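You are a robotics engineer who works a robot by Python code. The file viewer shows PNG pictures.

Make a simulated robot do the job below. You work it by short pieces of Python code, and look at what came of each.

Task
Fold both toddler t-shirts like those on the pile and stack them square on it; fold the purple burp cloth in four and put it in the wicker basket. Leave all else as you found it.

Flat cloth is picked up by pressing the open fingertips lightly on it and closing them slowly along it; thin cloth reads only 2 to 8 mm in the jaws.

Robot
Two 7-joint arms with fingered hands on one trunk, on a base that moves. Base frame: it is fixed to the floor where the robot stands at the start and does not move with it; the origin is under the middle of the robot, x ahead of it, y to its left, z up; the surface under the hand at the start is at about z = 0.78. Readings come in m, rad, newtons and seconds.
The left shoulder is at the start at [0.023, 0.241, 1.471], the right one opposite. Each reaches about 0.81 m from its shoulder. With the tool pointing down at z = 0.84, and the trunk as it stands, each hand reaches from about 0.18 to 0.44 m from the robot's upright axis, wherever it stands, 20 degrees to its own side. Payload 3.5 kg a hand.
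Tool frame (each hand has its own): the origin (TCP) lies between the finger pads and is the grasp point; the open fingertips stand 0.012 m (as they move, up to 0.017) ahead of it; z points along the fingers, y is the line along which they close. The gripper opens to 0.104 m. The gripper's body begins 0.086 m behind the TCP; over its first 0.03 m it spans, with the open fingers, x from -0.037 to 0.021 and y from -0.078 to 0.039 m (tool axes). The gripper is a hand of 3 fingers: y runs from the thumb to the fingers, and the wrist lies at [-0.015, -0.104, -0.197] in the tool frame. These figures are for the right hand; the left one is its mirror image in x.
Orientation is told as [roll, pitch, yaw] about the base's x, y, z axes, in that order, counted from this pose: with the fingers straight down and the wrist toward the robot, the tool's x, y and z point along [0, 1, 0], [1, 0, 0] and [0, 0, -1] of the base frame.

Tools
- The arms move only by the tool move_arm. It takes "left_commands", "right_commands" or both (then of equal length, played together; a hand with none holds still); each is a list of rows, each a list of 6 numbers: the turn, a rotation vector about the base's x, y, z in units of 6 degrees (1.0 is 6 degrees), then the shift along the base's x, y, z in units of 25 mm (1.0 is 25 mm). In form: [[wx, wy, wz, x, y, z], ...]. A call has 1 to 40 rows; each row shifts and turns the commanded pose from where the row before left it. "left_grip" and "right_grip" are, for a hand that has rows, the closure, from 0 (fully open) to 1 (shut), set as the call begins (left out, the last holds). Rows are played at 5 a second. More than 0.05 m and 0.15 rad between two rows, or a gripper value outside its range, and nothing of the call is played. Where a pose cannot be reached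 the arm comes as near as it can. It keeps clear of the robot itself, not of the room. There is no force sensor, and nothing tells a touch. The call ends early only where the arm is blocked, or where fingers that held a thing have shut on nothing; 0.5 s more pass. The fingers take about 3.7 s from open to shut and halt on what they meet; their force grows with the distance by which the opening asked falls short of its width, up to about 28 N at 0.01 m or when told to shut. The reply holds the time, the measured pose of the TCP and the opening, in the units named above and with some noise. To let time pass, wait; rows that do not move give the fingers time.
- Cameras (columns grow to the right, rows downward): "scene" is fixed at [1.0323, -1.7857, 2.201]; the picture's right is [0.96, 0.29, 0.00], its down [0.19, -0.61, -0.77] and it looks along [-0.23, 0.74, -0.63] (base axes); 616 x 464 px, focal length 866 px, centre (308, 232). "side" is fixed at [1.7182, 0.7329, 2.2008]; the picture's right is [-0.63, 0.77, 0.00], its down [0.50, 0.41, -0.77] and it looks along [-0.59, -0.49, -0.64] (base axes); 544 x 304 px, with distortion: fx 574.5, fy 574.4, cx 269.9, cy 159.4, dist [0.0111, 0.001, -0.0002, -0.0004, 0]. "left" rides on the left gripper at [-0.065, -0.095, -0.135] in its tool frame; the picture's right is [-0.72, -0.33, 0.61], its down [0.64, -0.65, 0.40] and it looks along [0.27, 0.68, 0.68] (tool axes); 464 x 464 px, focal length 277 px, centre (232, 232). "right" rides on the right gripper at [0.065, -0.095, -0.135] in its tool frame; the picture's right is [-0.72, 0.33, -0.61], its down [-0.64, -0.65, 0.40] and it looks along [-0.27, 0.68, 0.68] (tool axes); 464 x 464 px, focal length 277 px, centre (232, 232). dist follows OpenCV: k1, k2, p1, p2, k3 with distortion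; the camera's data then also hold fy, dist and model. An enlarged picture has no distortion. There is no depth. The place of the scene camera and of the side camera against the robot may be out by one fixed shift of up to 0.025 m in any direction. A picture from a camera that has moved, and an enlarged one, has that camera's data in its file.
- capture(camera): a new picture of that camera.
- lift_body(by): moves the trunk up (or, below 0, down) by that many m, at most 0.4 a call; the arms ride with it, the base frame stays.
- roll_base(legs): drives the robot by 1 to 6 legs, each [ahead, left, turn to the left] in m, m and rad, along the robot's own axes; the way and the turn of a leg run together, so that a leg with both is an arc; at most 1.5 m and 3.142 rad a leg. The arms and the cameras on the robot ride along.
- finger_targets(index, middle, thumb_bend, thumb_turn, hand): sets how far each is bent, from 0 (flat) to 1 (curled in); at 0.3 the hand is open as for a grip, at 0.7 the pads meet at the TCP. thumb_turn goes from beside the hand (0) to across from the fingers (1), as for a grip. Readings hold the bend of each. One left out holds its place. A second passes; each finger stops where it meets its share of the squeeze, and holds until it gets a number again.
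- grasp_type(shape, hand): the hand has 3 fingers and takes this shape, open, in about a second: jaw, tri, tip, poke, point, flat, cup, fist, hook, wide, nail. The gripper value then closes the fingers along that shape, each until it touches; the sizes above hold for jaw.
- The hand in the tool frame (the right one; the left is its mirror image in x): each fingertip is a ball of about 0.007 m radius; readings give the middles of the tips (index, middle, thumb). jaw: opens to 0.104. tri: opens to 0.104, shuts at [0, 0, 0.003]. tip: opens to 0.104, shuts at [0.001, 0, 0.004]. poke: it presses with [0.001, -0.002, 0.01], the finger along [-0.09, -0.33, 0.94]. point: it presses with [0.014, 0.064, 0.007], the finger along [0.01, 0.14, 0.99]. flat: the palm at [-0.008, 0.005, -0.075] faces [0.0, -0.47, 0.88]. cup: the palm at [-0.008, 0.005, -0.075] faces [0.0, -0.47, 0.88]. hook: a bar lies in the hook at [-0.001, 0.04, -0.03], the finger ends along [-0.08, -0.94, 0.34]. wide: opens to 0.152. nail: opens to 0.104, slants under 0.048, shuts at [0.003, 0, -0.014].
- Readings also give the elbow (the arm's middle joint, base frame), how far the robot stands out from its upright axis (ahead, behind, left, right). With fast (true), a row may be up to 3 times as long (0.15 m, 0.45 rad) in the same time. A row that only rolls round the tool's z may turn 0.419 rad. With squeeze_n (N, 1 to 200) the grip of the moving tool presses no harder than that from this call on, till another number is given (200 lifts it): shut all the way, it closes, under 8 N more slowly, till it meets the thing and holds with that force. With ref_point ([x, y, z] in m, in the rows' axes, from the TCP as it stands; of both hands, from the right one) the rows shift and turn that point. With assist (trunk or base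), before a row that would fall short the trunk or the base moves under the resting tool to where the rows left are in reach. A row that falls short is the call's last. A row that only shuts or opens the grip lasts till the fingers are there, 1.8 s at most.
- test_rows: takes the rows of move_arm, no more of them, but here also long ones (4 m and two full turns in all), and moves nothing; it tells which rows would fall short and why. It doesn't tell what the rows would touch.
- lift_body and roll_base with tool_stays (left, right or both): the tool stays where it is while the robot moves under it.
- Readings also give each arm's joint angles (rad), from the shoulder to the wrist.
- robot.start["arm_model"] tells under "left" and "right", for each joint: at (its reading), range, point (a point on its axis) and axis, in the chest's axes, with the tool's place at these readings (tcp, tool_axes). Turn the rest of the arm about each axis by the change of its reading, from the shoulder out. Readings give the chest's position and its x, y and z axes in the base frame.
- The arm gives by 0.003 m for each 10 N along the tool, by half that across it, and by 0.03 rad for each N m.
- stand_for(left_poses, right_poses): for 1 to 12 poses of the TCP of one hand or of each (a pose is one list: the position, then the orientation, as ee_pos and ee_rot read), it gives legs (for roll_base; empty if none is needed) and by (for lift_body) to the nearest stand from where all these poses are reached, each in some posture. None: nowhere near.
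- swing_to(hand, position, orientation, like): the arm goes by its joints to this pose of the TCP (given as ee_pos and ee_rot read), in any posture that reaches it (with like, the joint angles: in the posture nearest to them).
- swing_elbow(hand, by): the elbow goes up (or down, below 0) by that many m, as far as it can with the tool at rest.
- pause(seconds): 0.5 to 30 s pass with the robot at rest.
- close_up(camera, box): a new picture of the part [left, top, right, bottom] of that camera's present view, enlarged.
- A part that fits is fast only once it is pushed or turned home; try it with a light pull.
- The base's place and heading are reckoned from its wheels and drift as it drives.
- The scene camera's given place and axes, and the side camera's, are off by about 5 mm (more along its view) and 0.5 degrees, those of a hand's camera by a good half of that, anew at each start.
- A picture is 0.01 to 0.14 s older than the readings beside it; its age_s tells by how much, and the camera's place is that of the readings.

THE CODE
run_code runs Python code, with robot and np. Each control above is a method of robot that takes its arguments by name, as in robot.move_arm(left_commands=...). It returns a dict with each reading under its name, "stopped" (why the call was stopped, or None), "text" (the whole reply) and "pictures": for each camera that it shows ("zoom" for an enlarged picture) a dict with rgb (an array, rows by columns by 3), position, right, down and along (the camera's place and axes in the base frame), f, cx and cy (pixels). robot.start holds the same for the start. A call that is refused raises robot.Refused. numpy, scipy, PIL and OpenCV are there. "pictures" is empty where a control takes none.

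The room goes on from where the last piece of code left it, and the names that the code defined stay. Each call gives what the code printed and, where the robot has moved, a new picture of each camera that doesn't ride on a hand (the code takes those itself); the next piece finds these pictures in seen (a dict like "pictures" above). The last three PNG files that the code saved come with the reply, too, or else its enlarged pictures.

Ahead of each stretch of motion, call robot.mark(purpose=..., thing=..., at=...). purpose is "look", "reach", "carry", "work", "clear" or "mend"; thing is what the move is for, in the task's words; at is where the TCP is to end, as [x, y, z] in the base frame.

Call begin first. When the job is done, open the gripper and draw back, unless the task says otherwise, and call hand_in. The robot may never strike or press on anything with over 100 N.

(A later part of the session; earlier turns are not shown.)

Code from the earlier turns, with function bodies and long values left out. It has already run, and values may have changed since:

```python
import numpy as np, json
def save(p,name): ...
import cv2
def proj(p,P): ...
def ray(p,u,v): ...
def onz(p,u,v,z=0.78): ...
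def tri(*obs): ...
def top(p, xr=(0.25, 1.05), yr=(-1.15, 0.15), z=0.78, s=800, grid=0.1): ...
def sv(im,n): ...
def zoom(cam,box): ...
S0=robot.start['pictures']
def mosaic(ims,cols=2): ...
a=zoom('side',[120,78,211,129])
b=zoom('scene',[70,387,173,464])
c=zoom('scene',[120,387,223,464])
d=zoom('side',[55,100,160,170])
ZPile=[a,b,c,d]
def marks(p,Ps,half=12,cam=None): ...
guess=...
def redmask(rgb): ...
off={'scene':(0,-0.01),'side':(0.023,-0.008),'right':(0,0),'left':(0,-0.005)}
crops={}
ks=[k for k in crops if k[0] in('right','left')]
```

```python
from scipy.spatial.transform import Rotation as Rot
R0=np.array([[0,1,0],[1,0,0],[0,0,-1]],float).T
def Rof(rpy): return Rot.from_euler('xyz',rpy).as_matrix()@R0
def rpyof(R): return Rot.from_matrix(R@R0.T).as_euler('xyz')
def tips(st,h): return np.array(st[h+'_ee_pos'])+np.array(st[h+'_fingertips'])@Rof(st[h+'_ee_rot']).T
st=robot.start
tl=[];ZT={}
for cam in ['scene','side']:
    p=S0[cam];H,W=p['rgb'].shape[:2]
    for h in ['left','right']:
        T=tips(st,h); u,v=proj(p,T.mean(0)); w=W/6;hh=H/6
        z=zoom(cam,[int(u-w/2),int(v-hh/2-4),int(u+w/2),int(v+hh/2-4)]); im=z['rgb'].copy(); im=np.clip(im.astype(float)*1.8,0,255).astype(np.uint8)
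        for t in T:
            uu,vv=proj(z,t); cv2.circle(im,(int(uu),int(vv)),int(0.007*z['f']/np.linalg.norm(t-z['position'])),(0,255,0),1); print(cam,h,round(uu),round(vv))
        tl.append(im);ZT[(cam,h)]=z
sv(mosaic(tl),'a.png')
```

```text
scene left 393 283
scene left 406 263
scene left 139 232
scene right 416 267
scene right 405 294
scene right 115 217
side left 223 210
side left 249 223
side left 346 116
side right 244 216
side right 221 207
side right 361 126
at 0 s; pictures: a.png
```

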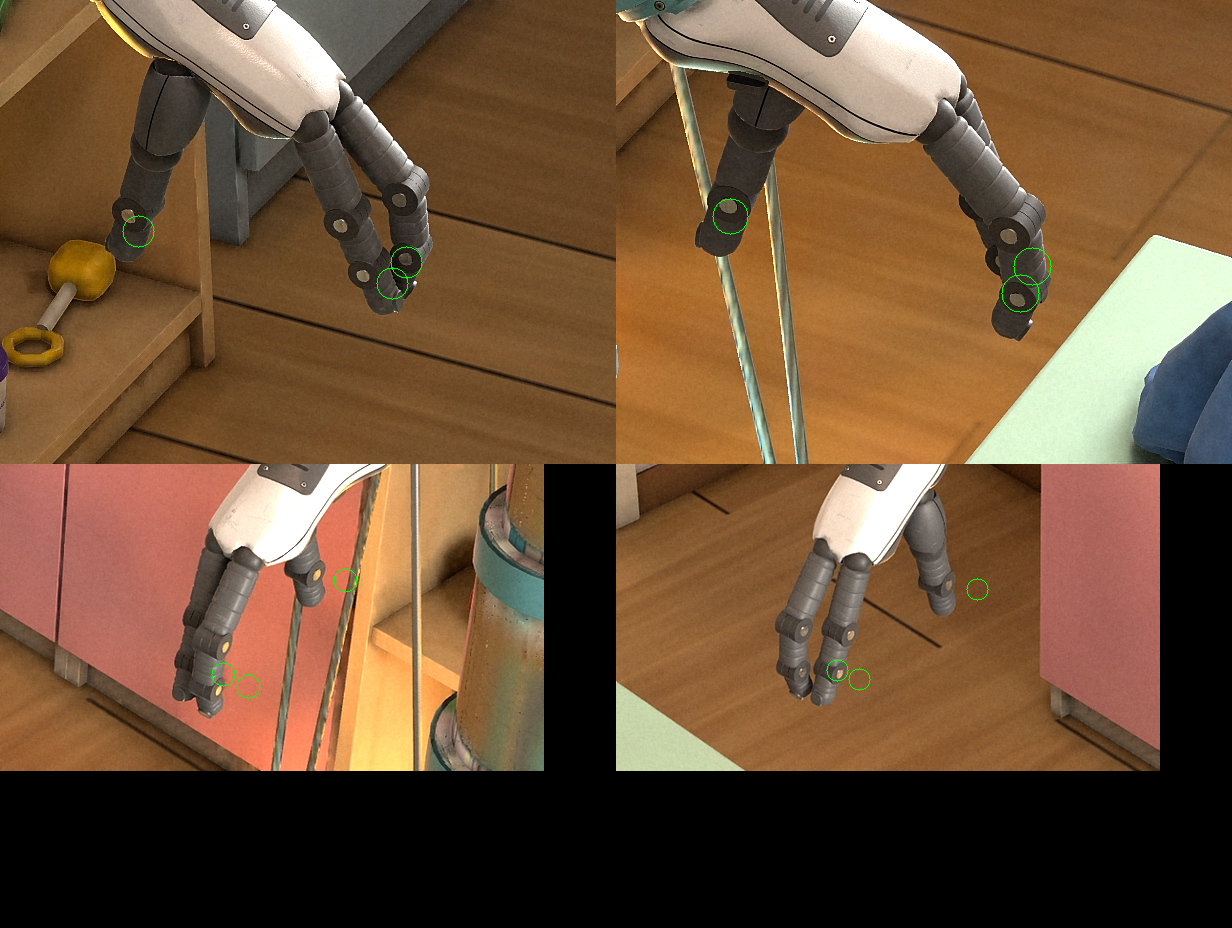

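```python
from scipy.optimize import least_squares
pix={('scene','N1'):(163,167),('scene','N2'):(152,163),('scene','H1'):(162,146),('scene','S1a'):(157,157),('scene','S1b'):(157,148),('scene','S2a'):(135,153),('scene','S2b'):(133,144),('scene','T1'):(171,153),('scene','T2'):(158,193),
('side','N1'):(139,151),('side','N2'):(146,148),('side','H1'):(146,153),('side','H2'):(152,146),('side','S1a'):(136,155),('side','S1b'):(143,143),('side','S2a'):(164,143),('side','S2b'):(164,137),('side','T1'):(150,168),('side','T2'):(141,155),
('right','N1'):(139,141),('right','N2'):(141,136),('right','H1'):(145,158),('right','S1a'):(149,169),('right','S1b'):(153,159),('right','S2a'):(150,143),('right','T2'):(138,129),('left','N1'):(132,144),('left','N2'):(135,148),('left','T1'):(68,155),('left','T2'):(148,153)}
obs=[]
for (cam,k),(u,v) in pix.items():
    z,x0,y0,_=crops[(cam,k)]; obs.append((cam,k,z,x0+u/2,y0+v/2))
tipobs={('scene','left'):[(384,296),(398,278),(127,243)],('scene','right'):[(408,286),(396,319),(102,238)],('side','left'):[(184,227),(209,240),(312,130)],('side','right'):[(207,230),(183,222),(326,138)]}
cams=['scene','side','left','right']; names=list(guess)
def corr(p,c):
    q=dict(p); B=np.stack([p['right'],p['down'],p['along']],1)
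    B2=B@Rot.from_rotvec(c[3:6]).as_matrix()
    q['position']=p['position']+B@c[:3]; q['right'],q['down'],q['along']=B2.T
    return q
def unpack(x):
    C={c:x[6*i:6*i+6].copy() for i,c in enumerate(cams)}; sh=x[24:27]; zt=x[27]
    P={k:np.array([x[28+2*i],x[29+2*i],zt+(0.003 if k[0]!='T' else -0.001)]) for i,k in enumerate(names)}
    return C,sh,zt,P
def cc(p,cam,C,sh):
    q=corr(p,C[cam])
    if cam in('scene','side'): q['position']=q['position']+sh
    return q
def res(x):
    C,sh,zt,P=unpack(x); r=[]
    for cam,k,z,u,v in obs:
        q=cc(z,cam,C,sh); d=np.linalg.norm(P[k]-q['position'])
        r+=list((proj(q,P[k])-[u,v])*d/q['f']/(0.001 if k[0]!='T' else 0.002))
    for (cam,h),l in tipobs.items():
        q=cc(ZT[(cam,h)],cam,C,sh)
        for t,uv in zip(tips(robot.start,h),l): r+=list((proj(q,t)-uv)*np.linalg.norm(t-q['position'])/q['f']/0.002)
    for c in cams:
        s=1 if c in('scene','side') else 0.55
        r+=list(C[c][:3]/(np.array([.003,.003,.008])*s))+list(C[c][3:]/(0.005*s))
    r+=list(sh/0.015)+[(zt-0.78)/0.005]
    return np.array(r)
x0=np.r_[np.zeros(27),0.78,np.array([guess[k] for k in names]).ravel()]
sol=least_squares(res,x0); CAL,SH,zt,PT=unpack(sol.x)
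cov=np.linalg.inv(sol.jac.T@sol.jac)
print('cost',sol.cost,len(sol.fun),'zt',zt,np.sqrt(cov[27,27]),'shift',SH)
for c in cams: print(c,CAL[c].round(4))
for k in names: print(k,PT[k].round(4))
def fix(p,cam): return cc(p,cam,CAL,SH)
```

```text
cost 21.37118185362457 112 zt 0.7790510023883359 0.0012015046169034159 shift [-0.01202933  0.00614127  0.00506191]
scene [ 0.0008  0.0002  0.0059 -0.0007  0.0058 -0.0038]
side [ 0.0003 -0.0014  0.0022 -0.0001  0.0045 -0.0007]
left [-0.0008  0.0005  0.0017 -0.0013 -0.0011 -0.001 ]
right [ 0.0006 -0.0012  0.0067 -0.0022  0.0011  0.0004]
N1 [ 0.5924 -0.341   0.7821]
N2 [ 0.691  -0.3552  0.7821]
H1 [ 0.436  -0.722   0.7821]
H2 [ 0.7343 -0.7638  0.7821]
S1a [ 0.3912 -0.4163  0.7821]
S1b [ 0.4299 -0.5049  0.7821]
S2a [ 0.8629 -0.4858  0.7821]
S2b [ 0.8004 -0.5582  0.7821]
T1 [ 0.4031 -0.0634  0.7781]
T2 [ 0.9531 -0.1412  0.7781]
at 0 s; pictures: none, as the robot has not moved
```

```python
ZT0=0.779; TH=np.radians(-8.0); O=np.array([0.4031,-0.0634,0.0])
RT=Rot.from_euler('z',TH).as_matrix()
DRIFT={'R':np.eye(3),'t':np.zeros(3)}   # true = R@told+t
def T2B(p): return O+np.asarray(p,float)@RT.T+np.array([0,0,ZT0])
def B2T(P): return (np.asarray(P,float)-O-np.array([0,0,ZT0]))@RT
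def camT(p,cam):
    q=fix(p,cam)
    if cam in('left','right'):
        q['position']=DRIFT['R']@q['position']+DRIFT['t']
        for k in('right','down','along'): q[k]=DRIFT['R']@q[k]
    q['position']=B2T(q['position'])
    for k in('right','down','along'): q[k]=q[k]@RT
    return q
def Z(cam,box): return camT(zoom(cam,[int(b) for b in box]),cam)
def cap(cam): return camT(robot.capture(camera=cam)['pictures'][cam],cam)
for k in names: print(k,B2T(PT[k]).round(4))
sc=camT(S0['scene'],'scene'); sd=camT(S0['side'],'side')
zp=camT(ZPile[0],'side'); zs1=camT(ZPile[1],'scene'); zs2=camT(ZPile[2],'scene'); zb=camT(ZPile[3],'side')
print('pile neck tip left', tri((zp,186,256),(zs2,468,823-464)))
print('pile fold corner left', tri((zp,433,157),(zs1,940-616,97)))
print('pile fold corner right', tri((zp,303,79),(zs1,677-616,452)))
print('pile shoulder left', tri((zp,232,257),(zs2,458,720-464)))
for n,(u,v) in {'nl':(448,200),'fl':(243,298)}.items(): print('pile bottom',n,onz(zp,u,v,0.004))
for n,(u,v) in {'neckR':(111,196),'shR':(108,157)}.items(): print('pile top',n,onz(zp,u,v,0.03))
print('table near right corner',onz(zp,333,75,0),'far right',onz(zb,690-616,650-464,0))
print('basket near-left top',tri((zb,1047-616,600-464),(zs2,0,0))[0]*0)
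for n,(u,v) in {'nl':(1055,650),'fl':(838,756)}.items(): print('basket bottom',n,onz(zb,u-616,v-464,0.0))
for h in(0.055,0.065):
  for n,(u,v) in {'nl':(1048,600),'fl':(826,710),'fr':(699,595),'nr':(916,496)}.items(): print('basket top',h,n,onz(zb,u-616,v-464,h))
sv(top(sd,(-0.1,0.65),(-1.0,0.1),0.0,1000,0.05),'a.png')
sv(top(zp,(-0.05,0.3),(-0.95,-0.6),0.03,2000,0.05),'b.png')
print('robot in table frame',B2T([0,0,0]))
```

```text
N1 [ 0.2261 -0.2485  0.0031]
N2 [ 0.3257 -0.2489  0.0031]
H1 [ 0.1243 -0.6476  0.0031]
H2 [ 0.4255 -0.6475  0.0031]
S1a [ 0.0373 -0.3511  0.0031]
S1b [ 0.088  -0.4334  0.0031]
S2a [ 0.5141 -0.3543  0.0031]
S2b [ 0.4623 -0.4346  0.0031]
T1 [ 0.      0.     -0.0009]
T2 [ 5.555e-01 -5.000e-04 -9.000e-04]
pile neck tip left (array([ 0.22829476, -0.75576971,  0.0306546 ]), [np.float64(0.0007761360545699814), np.float64(0.0007761360545701532)])
pile fold corner left (array([ 0.03795652, -0.72927608,  0.03625865]), [np.float64(0.0009248126613271513), np.float64(0.0009248126613270061)])
pile fold corner right (array([ 0.04165181, -0.88239407,  0.03059899]), [np.float64(0.00016721485673976336), np.float64(0.00016721485673982828)])
pile shoulder left (array([ 0.2086832 , -0.7261231 ,  0.03714035]), [np.float64(0.002071590479931646), np.float64(0.0020715904799318715)])
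pile bottom nl [ 0.03514211 -0.71866941  0.004     ]
pile bottom fl [ 0.20991122 -0.72073413  0.004     ]
pile top neckR [ 0.22722856 -0.85184073  0.03      ]
pile top shR [ 0.20219073 -0.89432281  0.03      ]
table near right corner [-0.0032584  -0.91241555  0.        ] far right [ 0.55193147 -0.90922572  0.        ]
basket near-left top [ 0. -0.  0.]
basket bottom nl [ 0.3076209  -0.68425347  0.        ]
basket bottom fl [ 0.52858751 -0.68623745  0.        ]
basket top 0.055 nl [ 0.30522151 -0.68582037  0.055     ]
basket top 0.055 fl [ 0.53040523 -0.68254854  0.055     ]
basket top 0.055 fr [ 0.53191163 -0.90461387  0.055     ]
basket top 0.055 nr [ 0.30625406 -0.9084501   0.055     ]
basket top 0.065 nl [ 0.31157598 -0.67371605  0.065     ]
basket top 0.065 fl [ 0.53511779 -0.67046808  0.065     ]
basket top 0.065 fr [ 0.53661321 -0.89091425  0.065     ]
basket top 0.065 nr [ 0.312601  -0.8947225  0.065    ]
robot in table frame [-0.40800063  0.00668232 -0.779     ]
at 0 s; pictures: a.png, b.png
```

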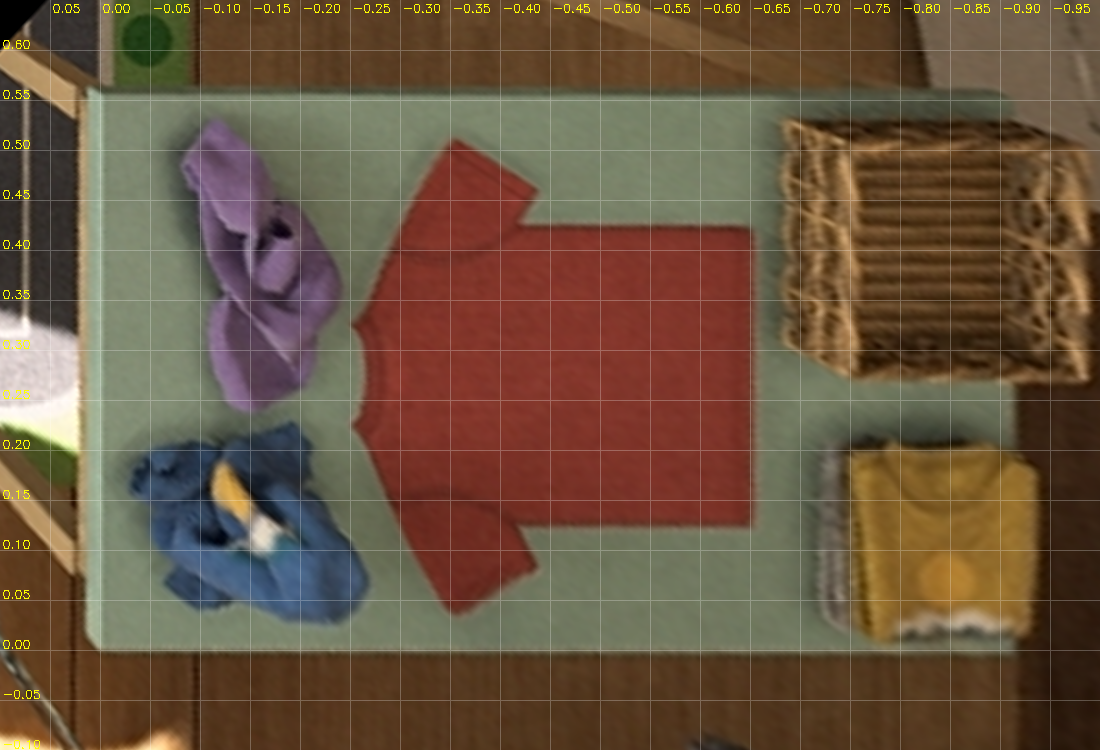

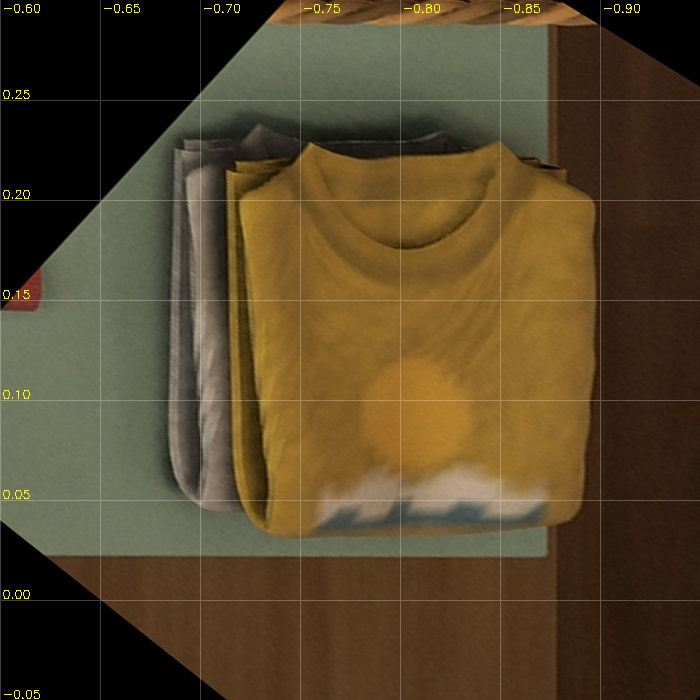

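```python
def side_rect(p,plane,a,b,s=500):
    # rectify on vertical plane y=0 (plane='y') or x=0
    W=int((a[1]-a[0])*s);H=int((b[1]-b[0])*s)
    cc_,rr=np.meshgrid(np.arange(W),np.arange(H))
    A=a[0]+cc_/s;Bz=b[1]-rr/s
    P=np.stack([A,0*A,Bz],-1) if plane=='y' else np.stack([0*A,A,Bz],-1)
    uv=proj(p,P).astype(np.float32); im=np.ascontiguousarray(cv2.remap(p['rgb'],uv[...,0],uv[...,1],cv2.INTER_CUBIC))
    im=np.clip(im*1.5,0,255).astype(np.uint8)
    for x in np.arange(-1,1,0.1):
        c=int((x-a[0])*s); cv2.line(im,(c,0),(c,H),(90,90,90),1); cv2.putText(im,'%.1f'%x,(c,12),0,0.4,(255,255,0),1)
    for z in np.arange(0,1.6,0.1):
        r=int((b[1]-z)*s); cv2.line(im,(0,r),(W,r),(90,90,90),1); cv2.putText(im,'%.1f'%z,(0,r),0,0.4,(255,255,0),1)
    return im
sv(side_rect(fix(S0['scene'],'scene'),'y',(-0.4,0.6),(-0.1,1.5)),'a.png')
sv(mosaic([zoom('side',[300,0,544,137]),zoom('side',[290,140,544,304]),zoom('scene',[10,0,300,220]),zoom('scene',[20,170,310,390])]),'b.png')
AM=robot.start['arm_model']
def fk(h,q,full=False):
    m=AM[h]; R=np.eye(3);t=np.zeros(3); pts=[];axs=[]
    for i in range(7):
        a=np.array(m['axis'][i]);a/=np.linalg.norm(a);p=np.array(m['point'][i])
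        pts.append(R@p+t);axs.append(R@a)
        Ri=Rot.from_rotvec(a*(q[i]-m['at'][i])).as_matrix()
        t=R@(p-Ri@p)+t;R=R@Ri
    P=R@np.array(m['tcp'])+t; Rt=R@np.array(m['tool_axes']).T
    return (P,Rt,np.array(pts),np.array(axs)) if full else (P,Rt)
for h in('left','right'):
    P,Rt,pts,axs=fk(h,np.zeros(7),True); print(h,P.round(3),Rt.round(2)); print(pts.round(3)); print(axs.round(2))
```

```text
left [-0.015  0.225 -0.8  ] [[ 0.   0.8 -0.6]
 [ 1.  -0.   0. ]
 [-0.  -0.6 -0.8]]
[[ 0.02   0.174  0.   ]
 [ 0.02   0.24   0.   ]
 [ 0.02   0.24  -0.091]
 [ 0.049  0.241 -0.302]
 [ 0.02   0.241 -0.391]
 [ 0.02   0.24  -0.58 ]
 [ 0.02   0.24  -0.635]]
[[ 0. -1.  0.]
 [ 1.  0.  0.]
 [-0.  0.  1.]
 [ 0. -1.  0.]
 [-0.  0.  1.]
 [-0. -1.  0.]
 [-0.  0.  1.]]
right [-0.015 -0.225 -0.8  ] [[-0.   0.8 -0.6]
 [ 1.   0.  -0. ]
 [ 0.  -0.6 -0.8]]
[[ 0.02  -0.174  0.   ]
 [ 0.02  -0.24   0.   ]
 [ 0.02  -0.241 -0.091]
 [ 0.049 -0.24  -0.302]
 [ 0.02  -0.24  -0.391]
 [ 0.02  -0.241 -0.58 ]
 [ 0.02  -0.241 -0.635]]
[[ 0. -1.  0.]
 [-1.  0. -0.]
 [ 0.  0. -1.]
 [ 0. -1. -0.]
 [ 0.  0. -1.]
 [ 0. -1. -0.]
 [-0.  0. -1.]]
at 0 s; pictures: a.png, b.png
```

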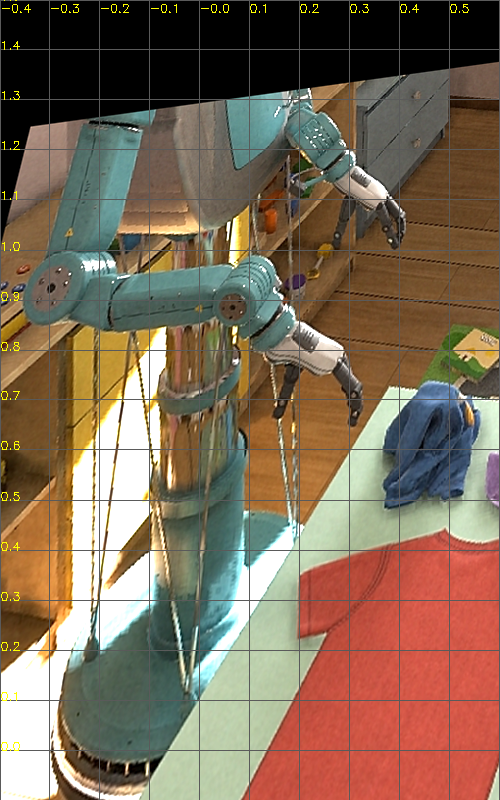

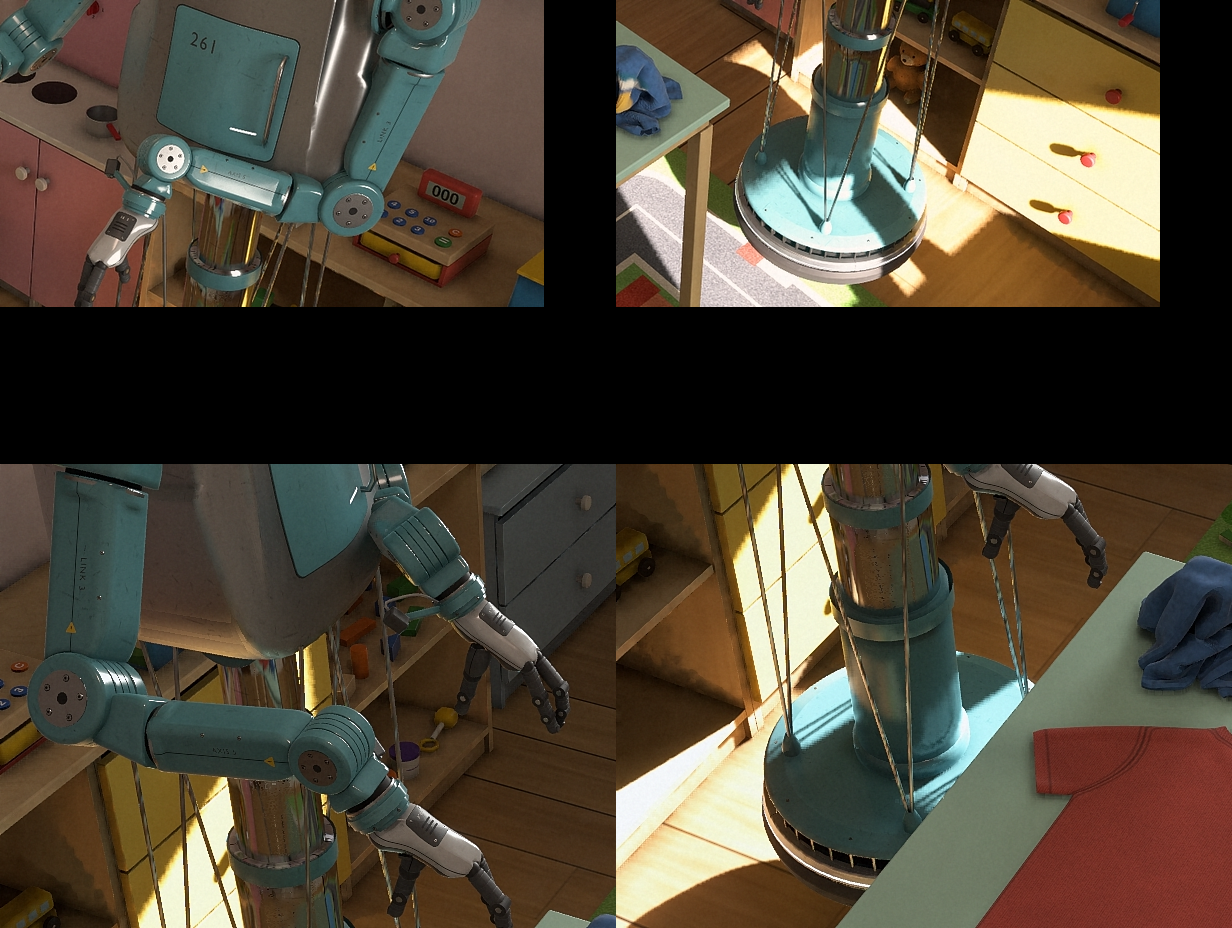

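```python
from scipy.spatial.transform import Slerp
ST=dict(robot.start); CMD={}
def told2T(P): return B2T(DRIFT['R']@np.asarray(P,float)+DRIFT['t'])
def T2told(p): return DRIFT['R'].T@(T2B(p)-DRIFT['t'])
def RTo(yaw=0,pitch=0,roll=0):
    # tool orientation in table frame; pitch>0: fingers point toward the finger side (forward); roll about the closing line
    return Rot.from_euler('z',yaw,degrees=True).as_matrix()@Rot.from_euler('y',-pitch,degrees=True).as_matrix()@Rot.from_euler('x',roll,degrees=True).as_matrix()@R0
def R2told(R): return DRIFT['R'].T@RT@R
def told2R(R): return RT.T@DRIFT['R']@R
def ypr(R):
    a=Rot.from_matrix(R@R0.T).as_euler('ZYX',degrees=True); return np.array([a[0],-a[1],a[2]])
def sync(hs=('left','right')):
    for h in hs: CMD[h]=(np.array(ST[h+'_ee_pos'],float),Rof(ST[h+'_ee_rot']))
sync()
def tipsT(h): return np.array([told2T(t) for t in tips(ST,h)])
def show():
    x,y,a=ST['robot x, y, heading']
    print('t',ST['time'],'stopped',ST['stopped'],'base',told2T([x,y,0])[:2].round(3),round(np.degrees(a-TH+np.arctan2(DRIFT['R'][1,0],DRIFT['R'][0,0])),1),'chest z',ST['chest position'][2])
    for h in('left','right'):
        P=told2T(ST[h+'_ee_pos'])
        print(' ',h,P.round(4),ypr(told2R(Rof(ST[h+'_ee_rot']))).round(1),'err mm',((P-told2T(CMD[h][0]))*1000).round(1),'w',ST[h+'_grip_width'],'tips h',(tipsT(h)[:,2]*1000).round(1),'bend',ST[h+'_bend'],'q',np.round(ST[h+'_joint angles'],2))
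def upd(r):
    ST.update({k:v for k,v in r.items() if k!='pictures'}); return r
def cur(h): return told2T(CMD[h][0]),told2R(CMD[h][1])
def dense(h,wps,ns):
    # wps: list of (pos, R) in the table frame; ns rows for each leg
    p,R=cur(h); out=[]
    for (q,Q),n in zip(wps,ns):
        q=np.array(q,float); rv=Rot.from_matrix(Q@R.T).as_rotvec()
        for i in range(1,n+1): out.append((p+(q-p)*i/n,Rot.from_rotvec(rv*i/n).as_matrix()@R))
        p,R=q,Q
    return out
def need(h,wps,v,w):
    p,R=cur(h); ns=[]
    vs=v if np.iterable(v) else [v]*len(wps)
    for (q,Q),vv in zip(wps,vs):
        q=np.array(q,float); ns.append(max(1,int(np.ceil(max(np.linalg.norm(q-p)/vv,Rot.from_matrix(Q@R.T).magnitude()/w)-1e-6)))); p,R=q,Q
    return ns
def torows(h,poses):
    p,R=CMD[h]; rows=[]
    for q,Q in poses:
        q=T2told(q);Q=R2told(Q)
        rows.append([float(x) for x in np.r_[Rot.from_matrix(Q@R.T).as_rotvec()/np.radians(6),(q-p)/0.025]]); p,R=q,Q
    return rows,(p,R)
def plan(L=None,R=None,v=0.03,w=0.13):
    W={h:x for h,x in(('left',L),('right',R)) if x is not None}
    ns=np.max([need(h,x,v,w) for h,x in W.items()],0)
    return {h:dense(h,x,ns) for h,x in W.items()}
def test(L=None,R=None,v=0.03,w=0.13):
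    D=plan(L,R,v,w); kw={}
    for h,x in D.items():
        if len(x)>40:
            idx=np.unique(np.linspace(0,len(x)-1,40).round().astype(int)); x=[x[i] for i in idx]
        kw[h+'_commands']=torows(h,x)[0]
    r=robot.test_rows(**kw); print('TEST',len(x),r['text'][:700]); return r
def go(L=None,R=None,v=0.03,w=0.13,gl=None,gr=None,quiet=False,**kw):
    D=plan(L,R,v,w); n=len(next(iter(D.values())))
    for s in range(0,n,40):
        a=dict(kw); ends={}
        for h,x in D.items(): a[h+'_commands'],ends[h]=torows(h,x[s:s+40])
        if gl is not None: a['left_grip']=gl
        if gr is not None: a['right_grip']=gr
        r=upd(robot.move_arm(**a)); CMD.update(ends)
        extra=[l for l in r['text'].split('\n') if not any(l.startswith(k) for k in('time','left_','right_','trunk travel','robot x','stands out','chest ','at '))]
        if extra: print('NOTE',extra)
        if r['stopped']:
            show(); sync(); return r
    if not quiet: show()
    return r
def mark(purpose,thing,p): robot.mark(purpose=purpose,thing=thing,at=[float(x) for x in T2told(p)])
def leg_to(u,w,hd):
    x,y,a=ST['robot x, y, heading']; G=T2told([u,w,0]); ga=np.radians(hd)+TH-np.arctan2(DRIFT['R'][1,0],DRIFT['R'][0,0])
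    d=Rot.from_euler('z',-a).as_matrix()[:2,:2]@(G[:2]-[x,y]); t=(ga-a+np.pi)%(2*np.pi)-np.pi
    V=np.eye(2) if abs(t)<1e-6 else np.array([[np.sin(t),-(1-np.cos(t))],[1-np.cos(t),np.sin(t)]])/t
    l=np.linalg.solve(V,d); return [float(l[0]),float(l[1]),float(t)]
def ik(h,p,R,base,cz,q0=None):
    # base (u,w,heading deg), cz chest height
    Rb=Rot.from_euler('z',base[2],degrees=True).as_matrix()
    pc=Rb.T@(np.array(p,float)-[base[0],base[1],cz-ZT0]); Rc=Rb.T@R
    rg=np.array(AM[h]['range']); qn=np.array([0.3,0.5,-0.3,1.6,0,-1.0,0]); q0=qn if q0 is None else q0
    def f(q):
        P,Q=fk(h,q); return np.r_[(P-pc)*1000,Rot.from_matrix(Q@Rc.T).as_rotvec()*200,(q-qn)*np.array([.1,.3,.2,0,.1,.1,.05])]
    s=least_squares(f,np.clip(q0,rg[:,0]+.06,rg[:,1]-.06),bounds=(rg[:,0]+.05,rg[:,1]-.05))
    P,Q,pts,_=fk(h,s.x,True)
    return s.x,np.linalg.norm(s.fun[:3]),np.linalg.norm(s.fun[3:6])/200*57.3,pts
def ikshow(h,p,o,base,cz):
    q,e,er,pts=ik(h,p,RTo(*o),base,cz); print(h,p,o,'err %.1fmm %.1fdeg'%(e,er),q.round(2),'elbow',pts[3].round(2),'wrist',pts[5].round(2))
for cz in(1.27,1.22):
    print(cz)
    b=(-0.27,-0.51,0)
    ikshow('left',(0.07,-0.375,0.012),(-20,0),b,cz); ikshow('right',(0.135,-0.63,0.012),(0,0),b,cz)
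    ikshow('left',(0.31,-0.375,0.03),(-20,-35),b,cz); ikshow('right',(0.245,-0.63,0.03),(0,-35),b,cz)
    b=(-0.17,-0.52,0)
    ikshow('left',(0.475,-0.375,0.012),(0,0),b,cz); ikshow('right',(0.415,-0.63,0.012),(0,0),b,cz)
    ikshow('left',(0.24,-0.375,0.03),(0,45),b,cz); ikshow('right',(0.305,-0.63,0.03),(0,45),b,cz)
print(leg_to(-0.27,-0.51,0))
```

```text
1.27
left (0.07, -0.375, 0.012) (-20, 0) err 0.0mm 0.0deg [-0.1   0.4  -0.54  1.98  0.09 -1.06  0.33] elbow [ 0.02  0.34 -0.28] wrist [ 0.25  0.18 -0.28]
right (0.135, -0.63, 0.012) (0, 0) err 0.0mm 0.0deg [ 0.12  0.28 -0.66  1.77 -0.12 -1.2   0.74] elbow [ 0.08 -0.31 -0.29] wrist [ 0.3  -0.14 -0.28]
left (0.31, -0.375, 0.03) (-20, -35) err 30.2mm 8.8deg [ 1.09 -0.09 -0.71  0.2   0.6  -1.07 -0.1 ] elbow [ 0.3   0.19 -0.12] wrist [ 0.55  0.15 -0.23]
right (0.245, -0.63, 0.03) (0, -35) err 0.8mm 0.2deg [ 1.06 -0.14 -0.51  0.2   0.39 -1.2   0.25] elbow [ 0.29 -0.19 -0.12] wrist [ 0.54 -0.14 -0.24]
left (0.475, -0.375, 0.012) (0, 0) err 10.8mm 1.8deg [ 0.99 -0.08 -0.65  0.2   0.27 -0.51  0.41] elbow [ 0.28  0.2  -0.15] wrist [ 0.53  0.16 -0.28]
right (0.415, -0.63, 0.012) (0, 0) err 0.0mm 0.0deg [ 0.69  0.02 -0.62  0.85  0.05 -0.87  0.58] elbow [ 0.23 -0.23 -0.22] wrist [ 0.48 -0.13 -0.28]
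left (0.24, -0.375, 0.03) (0, 45) err 0.0mm 0.0deg [-0.11  0.39 -0.77  1.63 -1.48 -0.77  1.85] elbow [ 0.01  0.34 -0.29] wrist [ 0.2   0.16 -0.4 ]
right (0.305, -0.63, 0.03) (0, 45) err 0.0mm 0.0deg [ 0.1   0.27 -0.83  1.42 -1.4  -0.76  1.82] elbow [ 0.07 -0.3  -0.29] wrist [ 0.26 -0.13 -0.4 ]
1.22
left (0.07, -0.375, 0.012) (-20, 0) err 0.0mm 0.0deg [-0.06  0.42 -0.52  2.14  0.13 -1.24  0.33] elbow [ 0.03  0.35 -0.28] wrist [ 0.25  0.18 -0.23]
right (0.135, -0.63, 0.012) (0, 0) err 0.0mm 0.0deg [ 0.17  0.3  -0.65  1.93 -0.07 -1.37  0.72] elbow [ 0.09 -0.31 -0.29] wrist [ 0.3  -0.14 -0.23]
left (0.31, -0.375, 0.03) (-20, -35) err 21.3mm 6.5deg [ 1.18 -0.1  -0.74  0.2   0.65 -1.19 -0.11] elbow [ 0.3   0.19 -0.09] wrist [ 0.57  0.15 -0.18]
right (0.245, -0.63, 0.03) (0, -35) err 0.0mm 0.0deg [ 0.94 -0.02 -0.53  0.68  0.4  -1.52  0.35] elbow [ 0.28 -0.22 -0.16] wrist [ 0.54 -0.14 -0.19]
left (0.475, -0.375, 0.012) (0, 0) err 0.0mm 0.0deg [ 0.93 -0.02 -0.5   0.52  0.17 -0.79  0.37] elbow [ 0.28  0.22 -0.16] wrist [ 0.54  0.16 -0.23]
right (0.415, -0.63, 0.012) (0, 0) err 0.0mm 0.0deg [ 0.69  0.08 -0.64  1.07  0.11 -1.06  0.59] elbow [ 0.23 -0.25 -0.22] wrist [ 0.48 -0.13 -0.23]
left (0.24, -0.375, 0.03) (0, 45) err 0.0mm 0.0deg [-0.18  0.4  -0.69  1.85 -1.31 -0.73  1.59] elbow [-0.01  0.34 -0.28] wrist [ 0.2   0.16 -0.35]
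right (0.305, -0.63, 0.03) (0, 45) err 0.0mm 0.0deg [ 0.05  0.29 -0.76  1.64 -1.21 -0.75  1.55] elbow [ 0.06 -0.31 -0.29] wrist [ 0.26 -0.13 -0.35]
[0.09766669336575796, -0.5255319736848745, -0.14162634015954634]
at 0 s; pictures: none, as the robot has not moved
```

```python
def roll(u,w,hd,**kw):
    r=upd(robot.roll_base(legs=[leg_to(u,w,hd)],**kw))
    if 'tool_stays' not in kw: sync()
    show(); return r
def lift(by,**kw):
    r=upd(robot.lift_body(by=by,**kw))
    if 'tool_stays' not in kw: sync()
    show(); return r
mark('reach','red t-shirt',(0.07,-0.375,0.1))
r=roll(-0.22,-0.51,0); print(r['text'][-400:])
def tv(p,ur=(-0.05,0.6),wr=(-0.95,0.05),h=0.003,s=1000,grid=0.05): return top(p,ur,wr,h,s,grid)
cl=cap('left');cr=cap('right')
sv(tv(cl),'a.png'); sv(tv(cr),'b.png'); sv(mosaic([cl,cr]),'c.png')
```

```text
t 4.2 stopped None base [-0.228 -0.521] 0.0 chest z 1.4709
  left [ 0.1195 -0.5472  0.2573] [-0.1 -0.   0. ] err mm [0. 0. 0.] w 0.1036 tips h [254.1 254.2 255. ] bend [0.3, 0.3, 0.3, 0.97] q [ 0.21  0.01 -1.    1.78 -0.37 -1.52  0.97]
  right [ 0.19   -0.9272  0.25  ] [-0.2 -0.   0. ] err mm [0. 0. 0.] w 0.1036 tips h [246.7 246.9 248.1] bend [0.3, 0.3, 0.3, 0.97] q [-0.06  0.57  0.11  1.72  0.59 -1.04 -0.01]
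1], [-0.0002, -0.059, 0.0019]]
right_joint angles: [-0.063, 0.572, 0.113, 1.724, 0.588, -1.044, -0.012]
right_elbow: [0.083, -0.95, 1.217]
trunk travel left (down, up): [-0.565, 0.189]
robot x, y, heading: [0.1051, -0.5472, -0.139]
stands out: [0.49, 0.24, 0.3, 0.48]
chest position: [0.1108, -0.5435, 1.4709]
chest axes: [[0.9899, -0.1416, -0.0095], [0.1416, 0.9899, 0.0003], [0.0093, -0.0017, 1.0]]
at 4 s; pictures: scene, side, a.png, b.png, c.png
```

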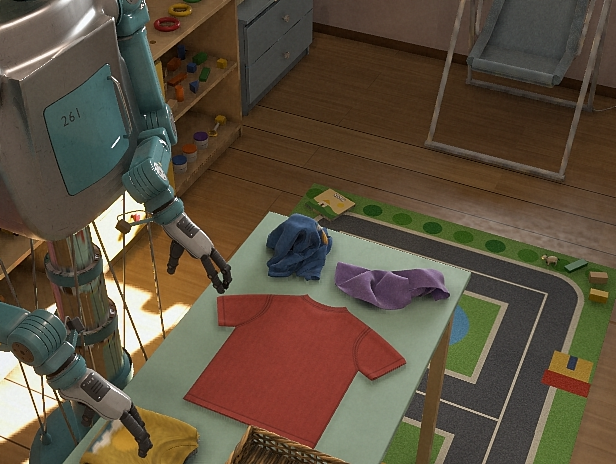

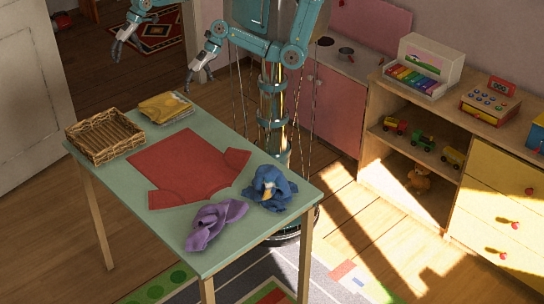

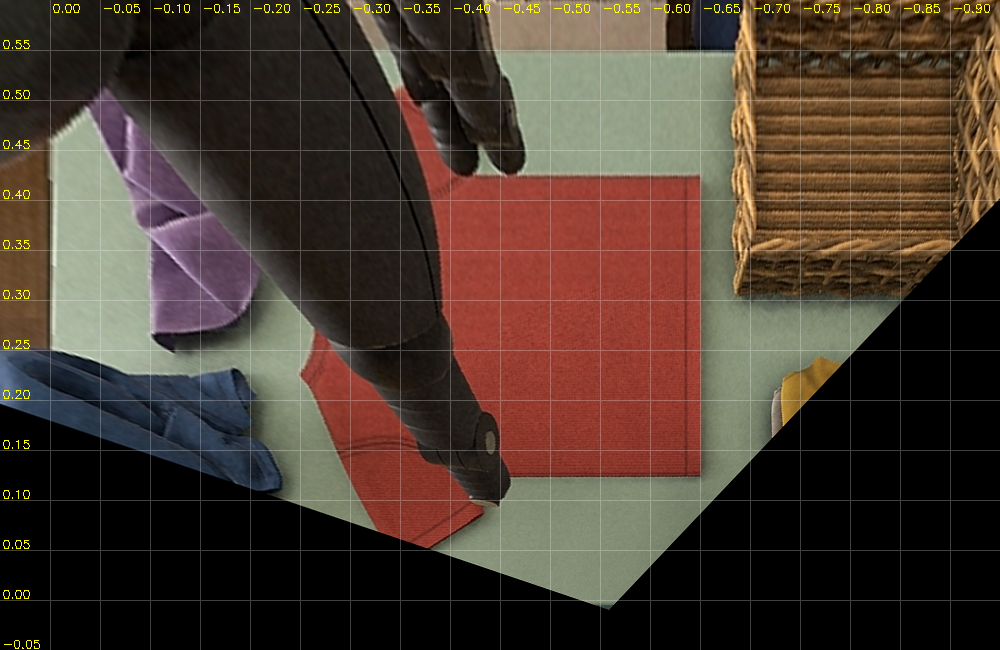

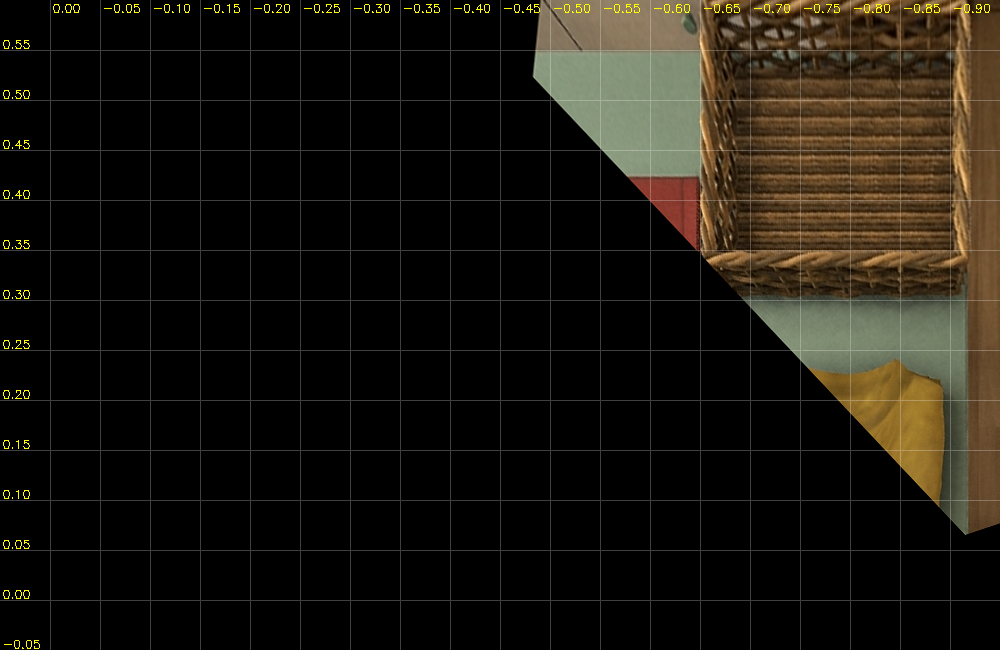

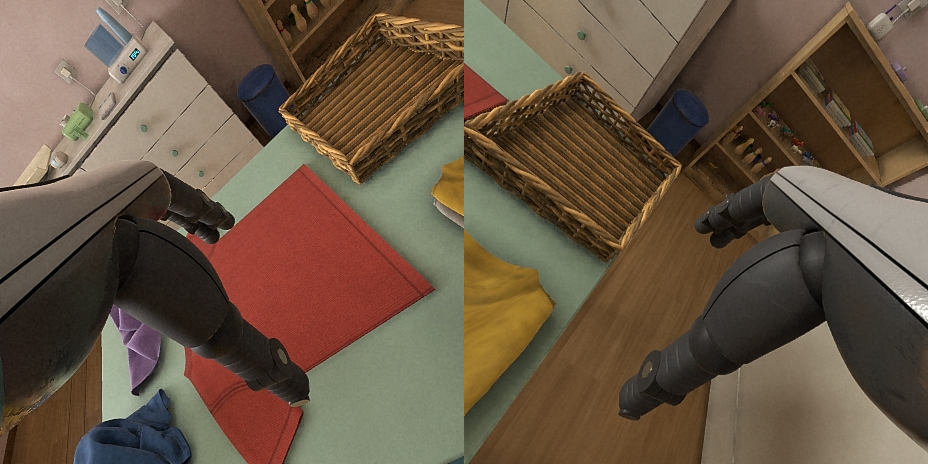

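```python
def adddrift(du,dw,dyaw=0,about=(0.275,-0.45)):
    # things appear at true - d; correct it
    Rz=Rot.from_euler('z',dyaw,degrees=True).as_matrix(); c=T2B([about[0],about[1],0]); d=RT@np.array([du,dw,0])
    DRIFT['R']=Rz@DRIFT['R']; DRIFT['t']=Rz@(DRIFT['t']-c)+c+d
adddrift(0.001,0.002)
mark('reach','red t-shirt',(0.066,-0.372,0.05))
L=[((0.066,-0.372,0.30),RTo(0))];R=[((0.137,-0.626,0.30),RTo(0))]
t=test(L,R)
go(L,R,v=0.03,gl=0.68,gr=0.68)
print(ST['left_fingertips'],ST['right_fingertips'])
```

```text
TEST 11 every row is in reach
left fingertips at the last pose, as now bent (base frame): [[0.472, -0.456, 1.076], [0.476, -0.44, 1.075], [0.357, -0.434, 1.077]]
right fingertips at the last pose, as now bent (base frame): [[0.509, -0.706, 1.076], [0.507, -0.723, 1.075], [0.392, -0.696, 1.077]]
NOTE ["left joints allow a turn about the tool's z of: [5.411, -0.873]", "right joints allow a turn about the tool's z of: [0.524, -4.363]"]
t 6.8 stopped None base [-0.227 -0.519] 0.0 chest z 1.4709
  left [ 0.0664 -0.3714  0.3002] [-0.1 -0.   0. ] err mm [0.4 0.6 0.2] w 0.033 tips h [295.9 296.5 297. ] bend [0.57, 0.57, 0.57, 1.0] q [-0.04  0.55 -0.77  2.39 -0.16 -1.55  0.9 ]
  right [ 0.1371 -0.6262  0.2998] [-0.2 -0.  -0.1] err mm [ 0.1 -0.2 -0.2] w 0.0335 tips h [295.2 296.5 296.9] bend [0.57, 0.57, 0.57, 1.0] q [ 0.04  0.22 -0.6   2.16 -0.18 -1.53  0.62]
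[[-0.0055, 0.0242, 0.0043], [0.0109, 0.0236, 0.0037], [0.0004, -0.0241, 0.0032]] [[0.0062, 0.0232, 0.0046], [-0.0104, 0.0237, 0.0033], [0.0003, -0.0236, 0.0029]]
at 7 s; pictures: scene, side
```

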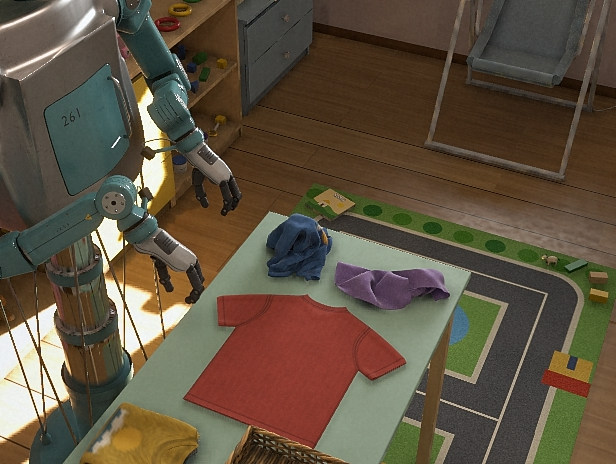

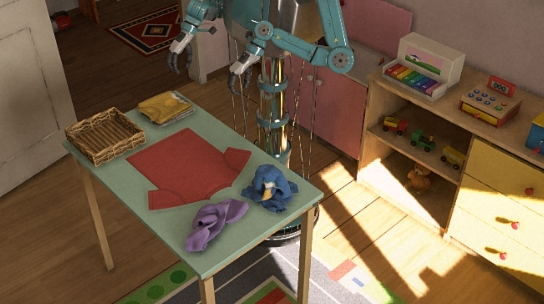

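```python
r=lift(-0.25)
def handzoom(h,half=70):
    p=cap(h); P=told2T(ST[h+'_ee_pos']); u,v=proj(p,P)
    return Z(h,[max(u-half,0),max(v-half,0),min(u+half,464),min(v+half,464)])
def fixzoom(cam,P,f=5):
    p=sc if cam=='scene' else sd; H,W=p['rgb'].shape[:2]; u,v=proj(p,P); w=W/f;h=H/f
    l=min(max(u-w/2,0),W-w);t=min(max(v-h/2,0),H-h)
    return Z(cam,[l,t,l+w,t+h])
cl=cap('left');cr=cap('right')
sv(mosaic([cl,cr]),'a.png')
sv(mosaic([tv(cl,(0,0.3),(-0.55,-0.25),s=1600),tv(cr,(0,0.3),(-0.75,-0.45),s=1600)]),'b.png')
```

```text
t 10.3 stopped None base [-0.227 -0.519] 0.0 chest z 1.2208
  left [ 0.0666 -0.3717  0.0504] [-0.1  0.1  0.1] err mm [0. 0. 0.] w 0.033 tips h [46.1 46.8 47.2] bend [0.57, 0.57, 0.57, 1.0] q [-0.28  0.29 -0.55  2.48 -0.34 -1.45  0.56]
  right [ 0.137  -0.6263  0.0504] [-0.2 -0.   0. ] err mm [0. 0. 0.] w 0.0335 tips h [45.8 47.1 47.5] bend [0.57, 0.57, 0.57, 1.0] q [-0.09  0.04 -0.48  2.27 -0.33 -1.48  0.39]
at 10 s; pictures: scene, side, a.png, b.png
```

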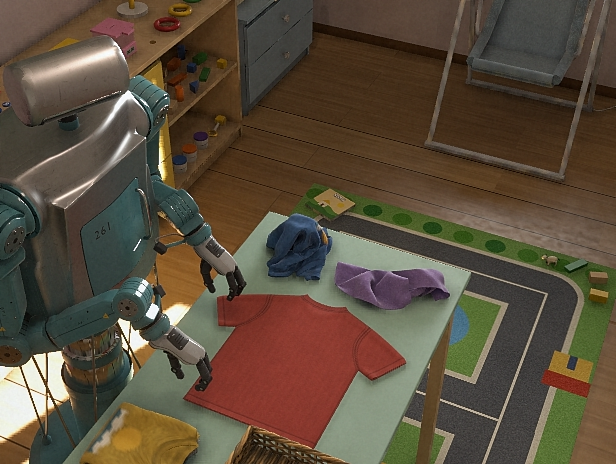

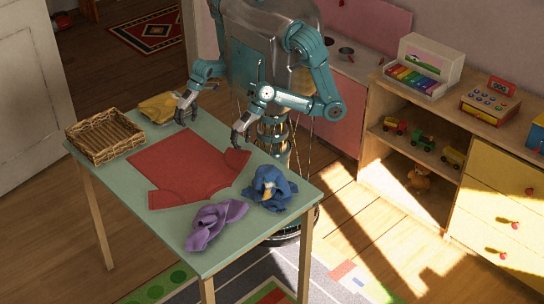

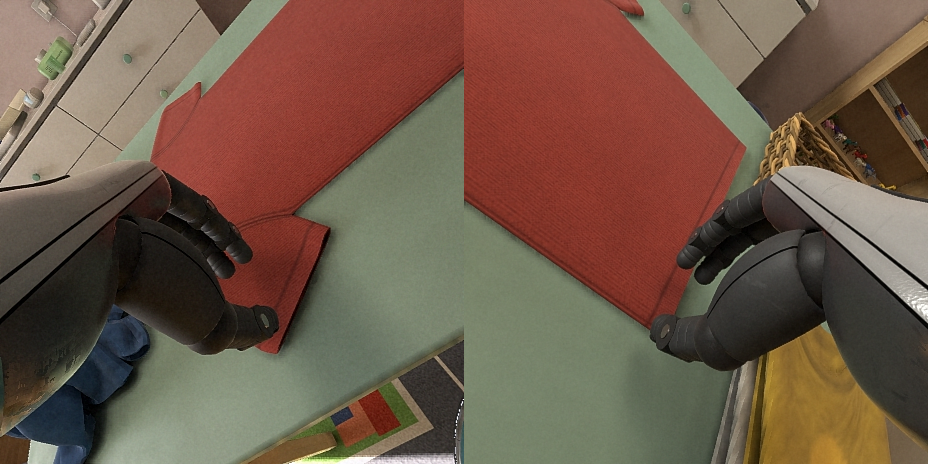

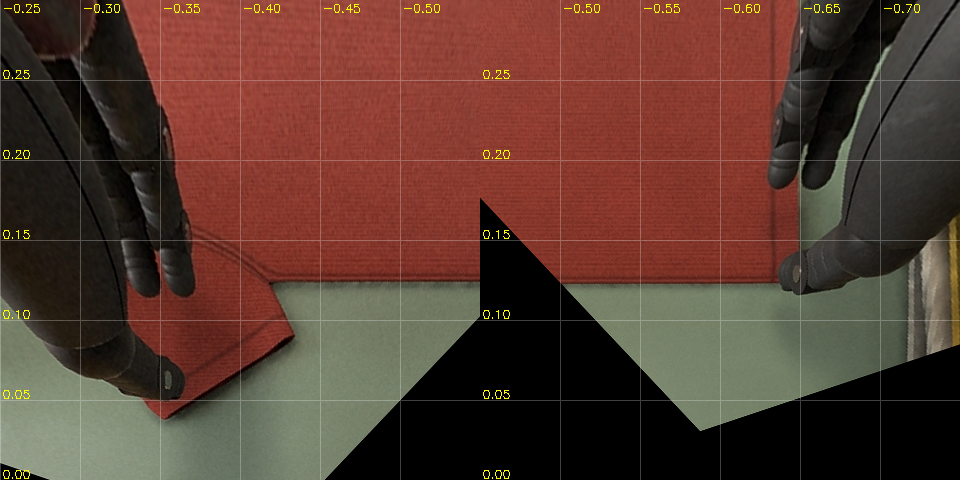

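```python
mark('reach','red t-shirt',(0.066,-0.370,0.011))
go([((0.066,-0.370,0.02),RTo(0)),((0.066,-0.370,0.0115),RTo(0))],[((0.137,-0.626,0.02),RTo(0)),((0.137,-0.626,0.0115),RTo(0))],v=[0.012,0.003])
print(ST['left_fingertips'],ST['right_fingertips'])
sv(mosaic([handzoom('left',50),handzoom('right',50),fixzoom('scene',(0.066,-0.37,0.02),6),fixzoom('scene',(0.137,-0.626,0.02),6)]),'a.png')
```

```text
NOTE ["left joints allow a turn about the tool's z of: [5.411, -0.349]", "right joints allow a turn about the tool's z of: [0.349, -4.712]"]
t 12.0 stopped None base [-0.227 -0.519] 0.0 chest z 1.2215
  left [ 0.0666 -0.37    0.0138] [-0.1  0.4  0. ] err mm [0.6 0.  2.3] w 0.033 tips h [ 9.6 10.1 10.4] bend [0.58, 0.58, 0.57, 1.0] q [-0.32  0.32 -0.54  2.37 -0.35 -1.3   0.62]
  right [ 0.1376 -0.6256  0.0137] [0.3 0.4 0. ] err mm [0.6 0.4 2.2] w 0.0337 tips h [ 9.8 11.  10.6] bend [0.58, 0.58, 0.57, 1.0] q [-0.03  0.22 -0.6   2.17 -0.28 -1.39  0.62]
[[-0.0065, 0.0225, 0.0044], [0.0109, 0.0232, 0.0039], [0.0004, -0.0241, 0.0032]] [[0.0062, 0.0227, 0.0041], [-0.0108, 0.0233, 0.0029], [0.0003, -0.0236, 0.0029]]
at 12 s; pictures: scene, side, a.png
```

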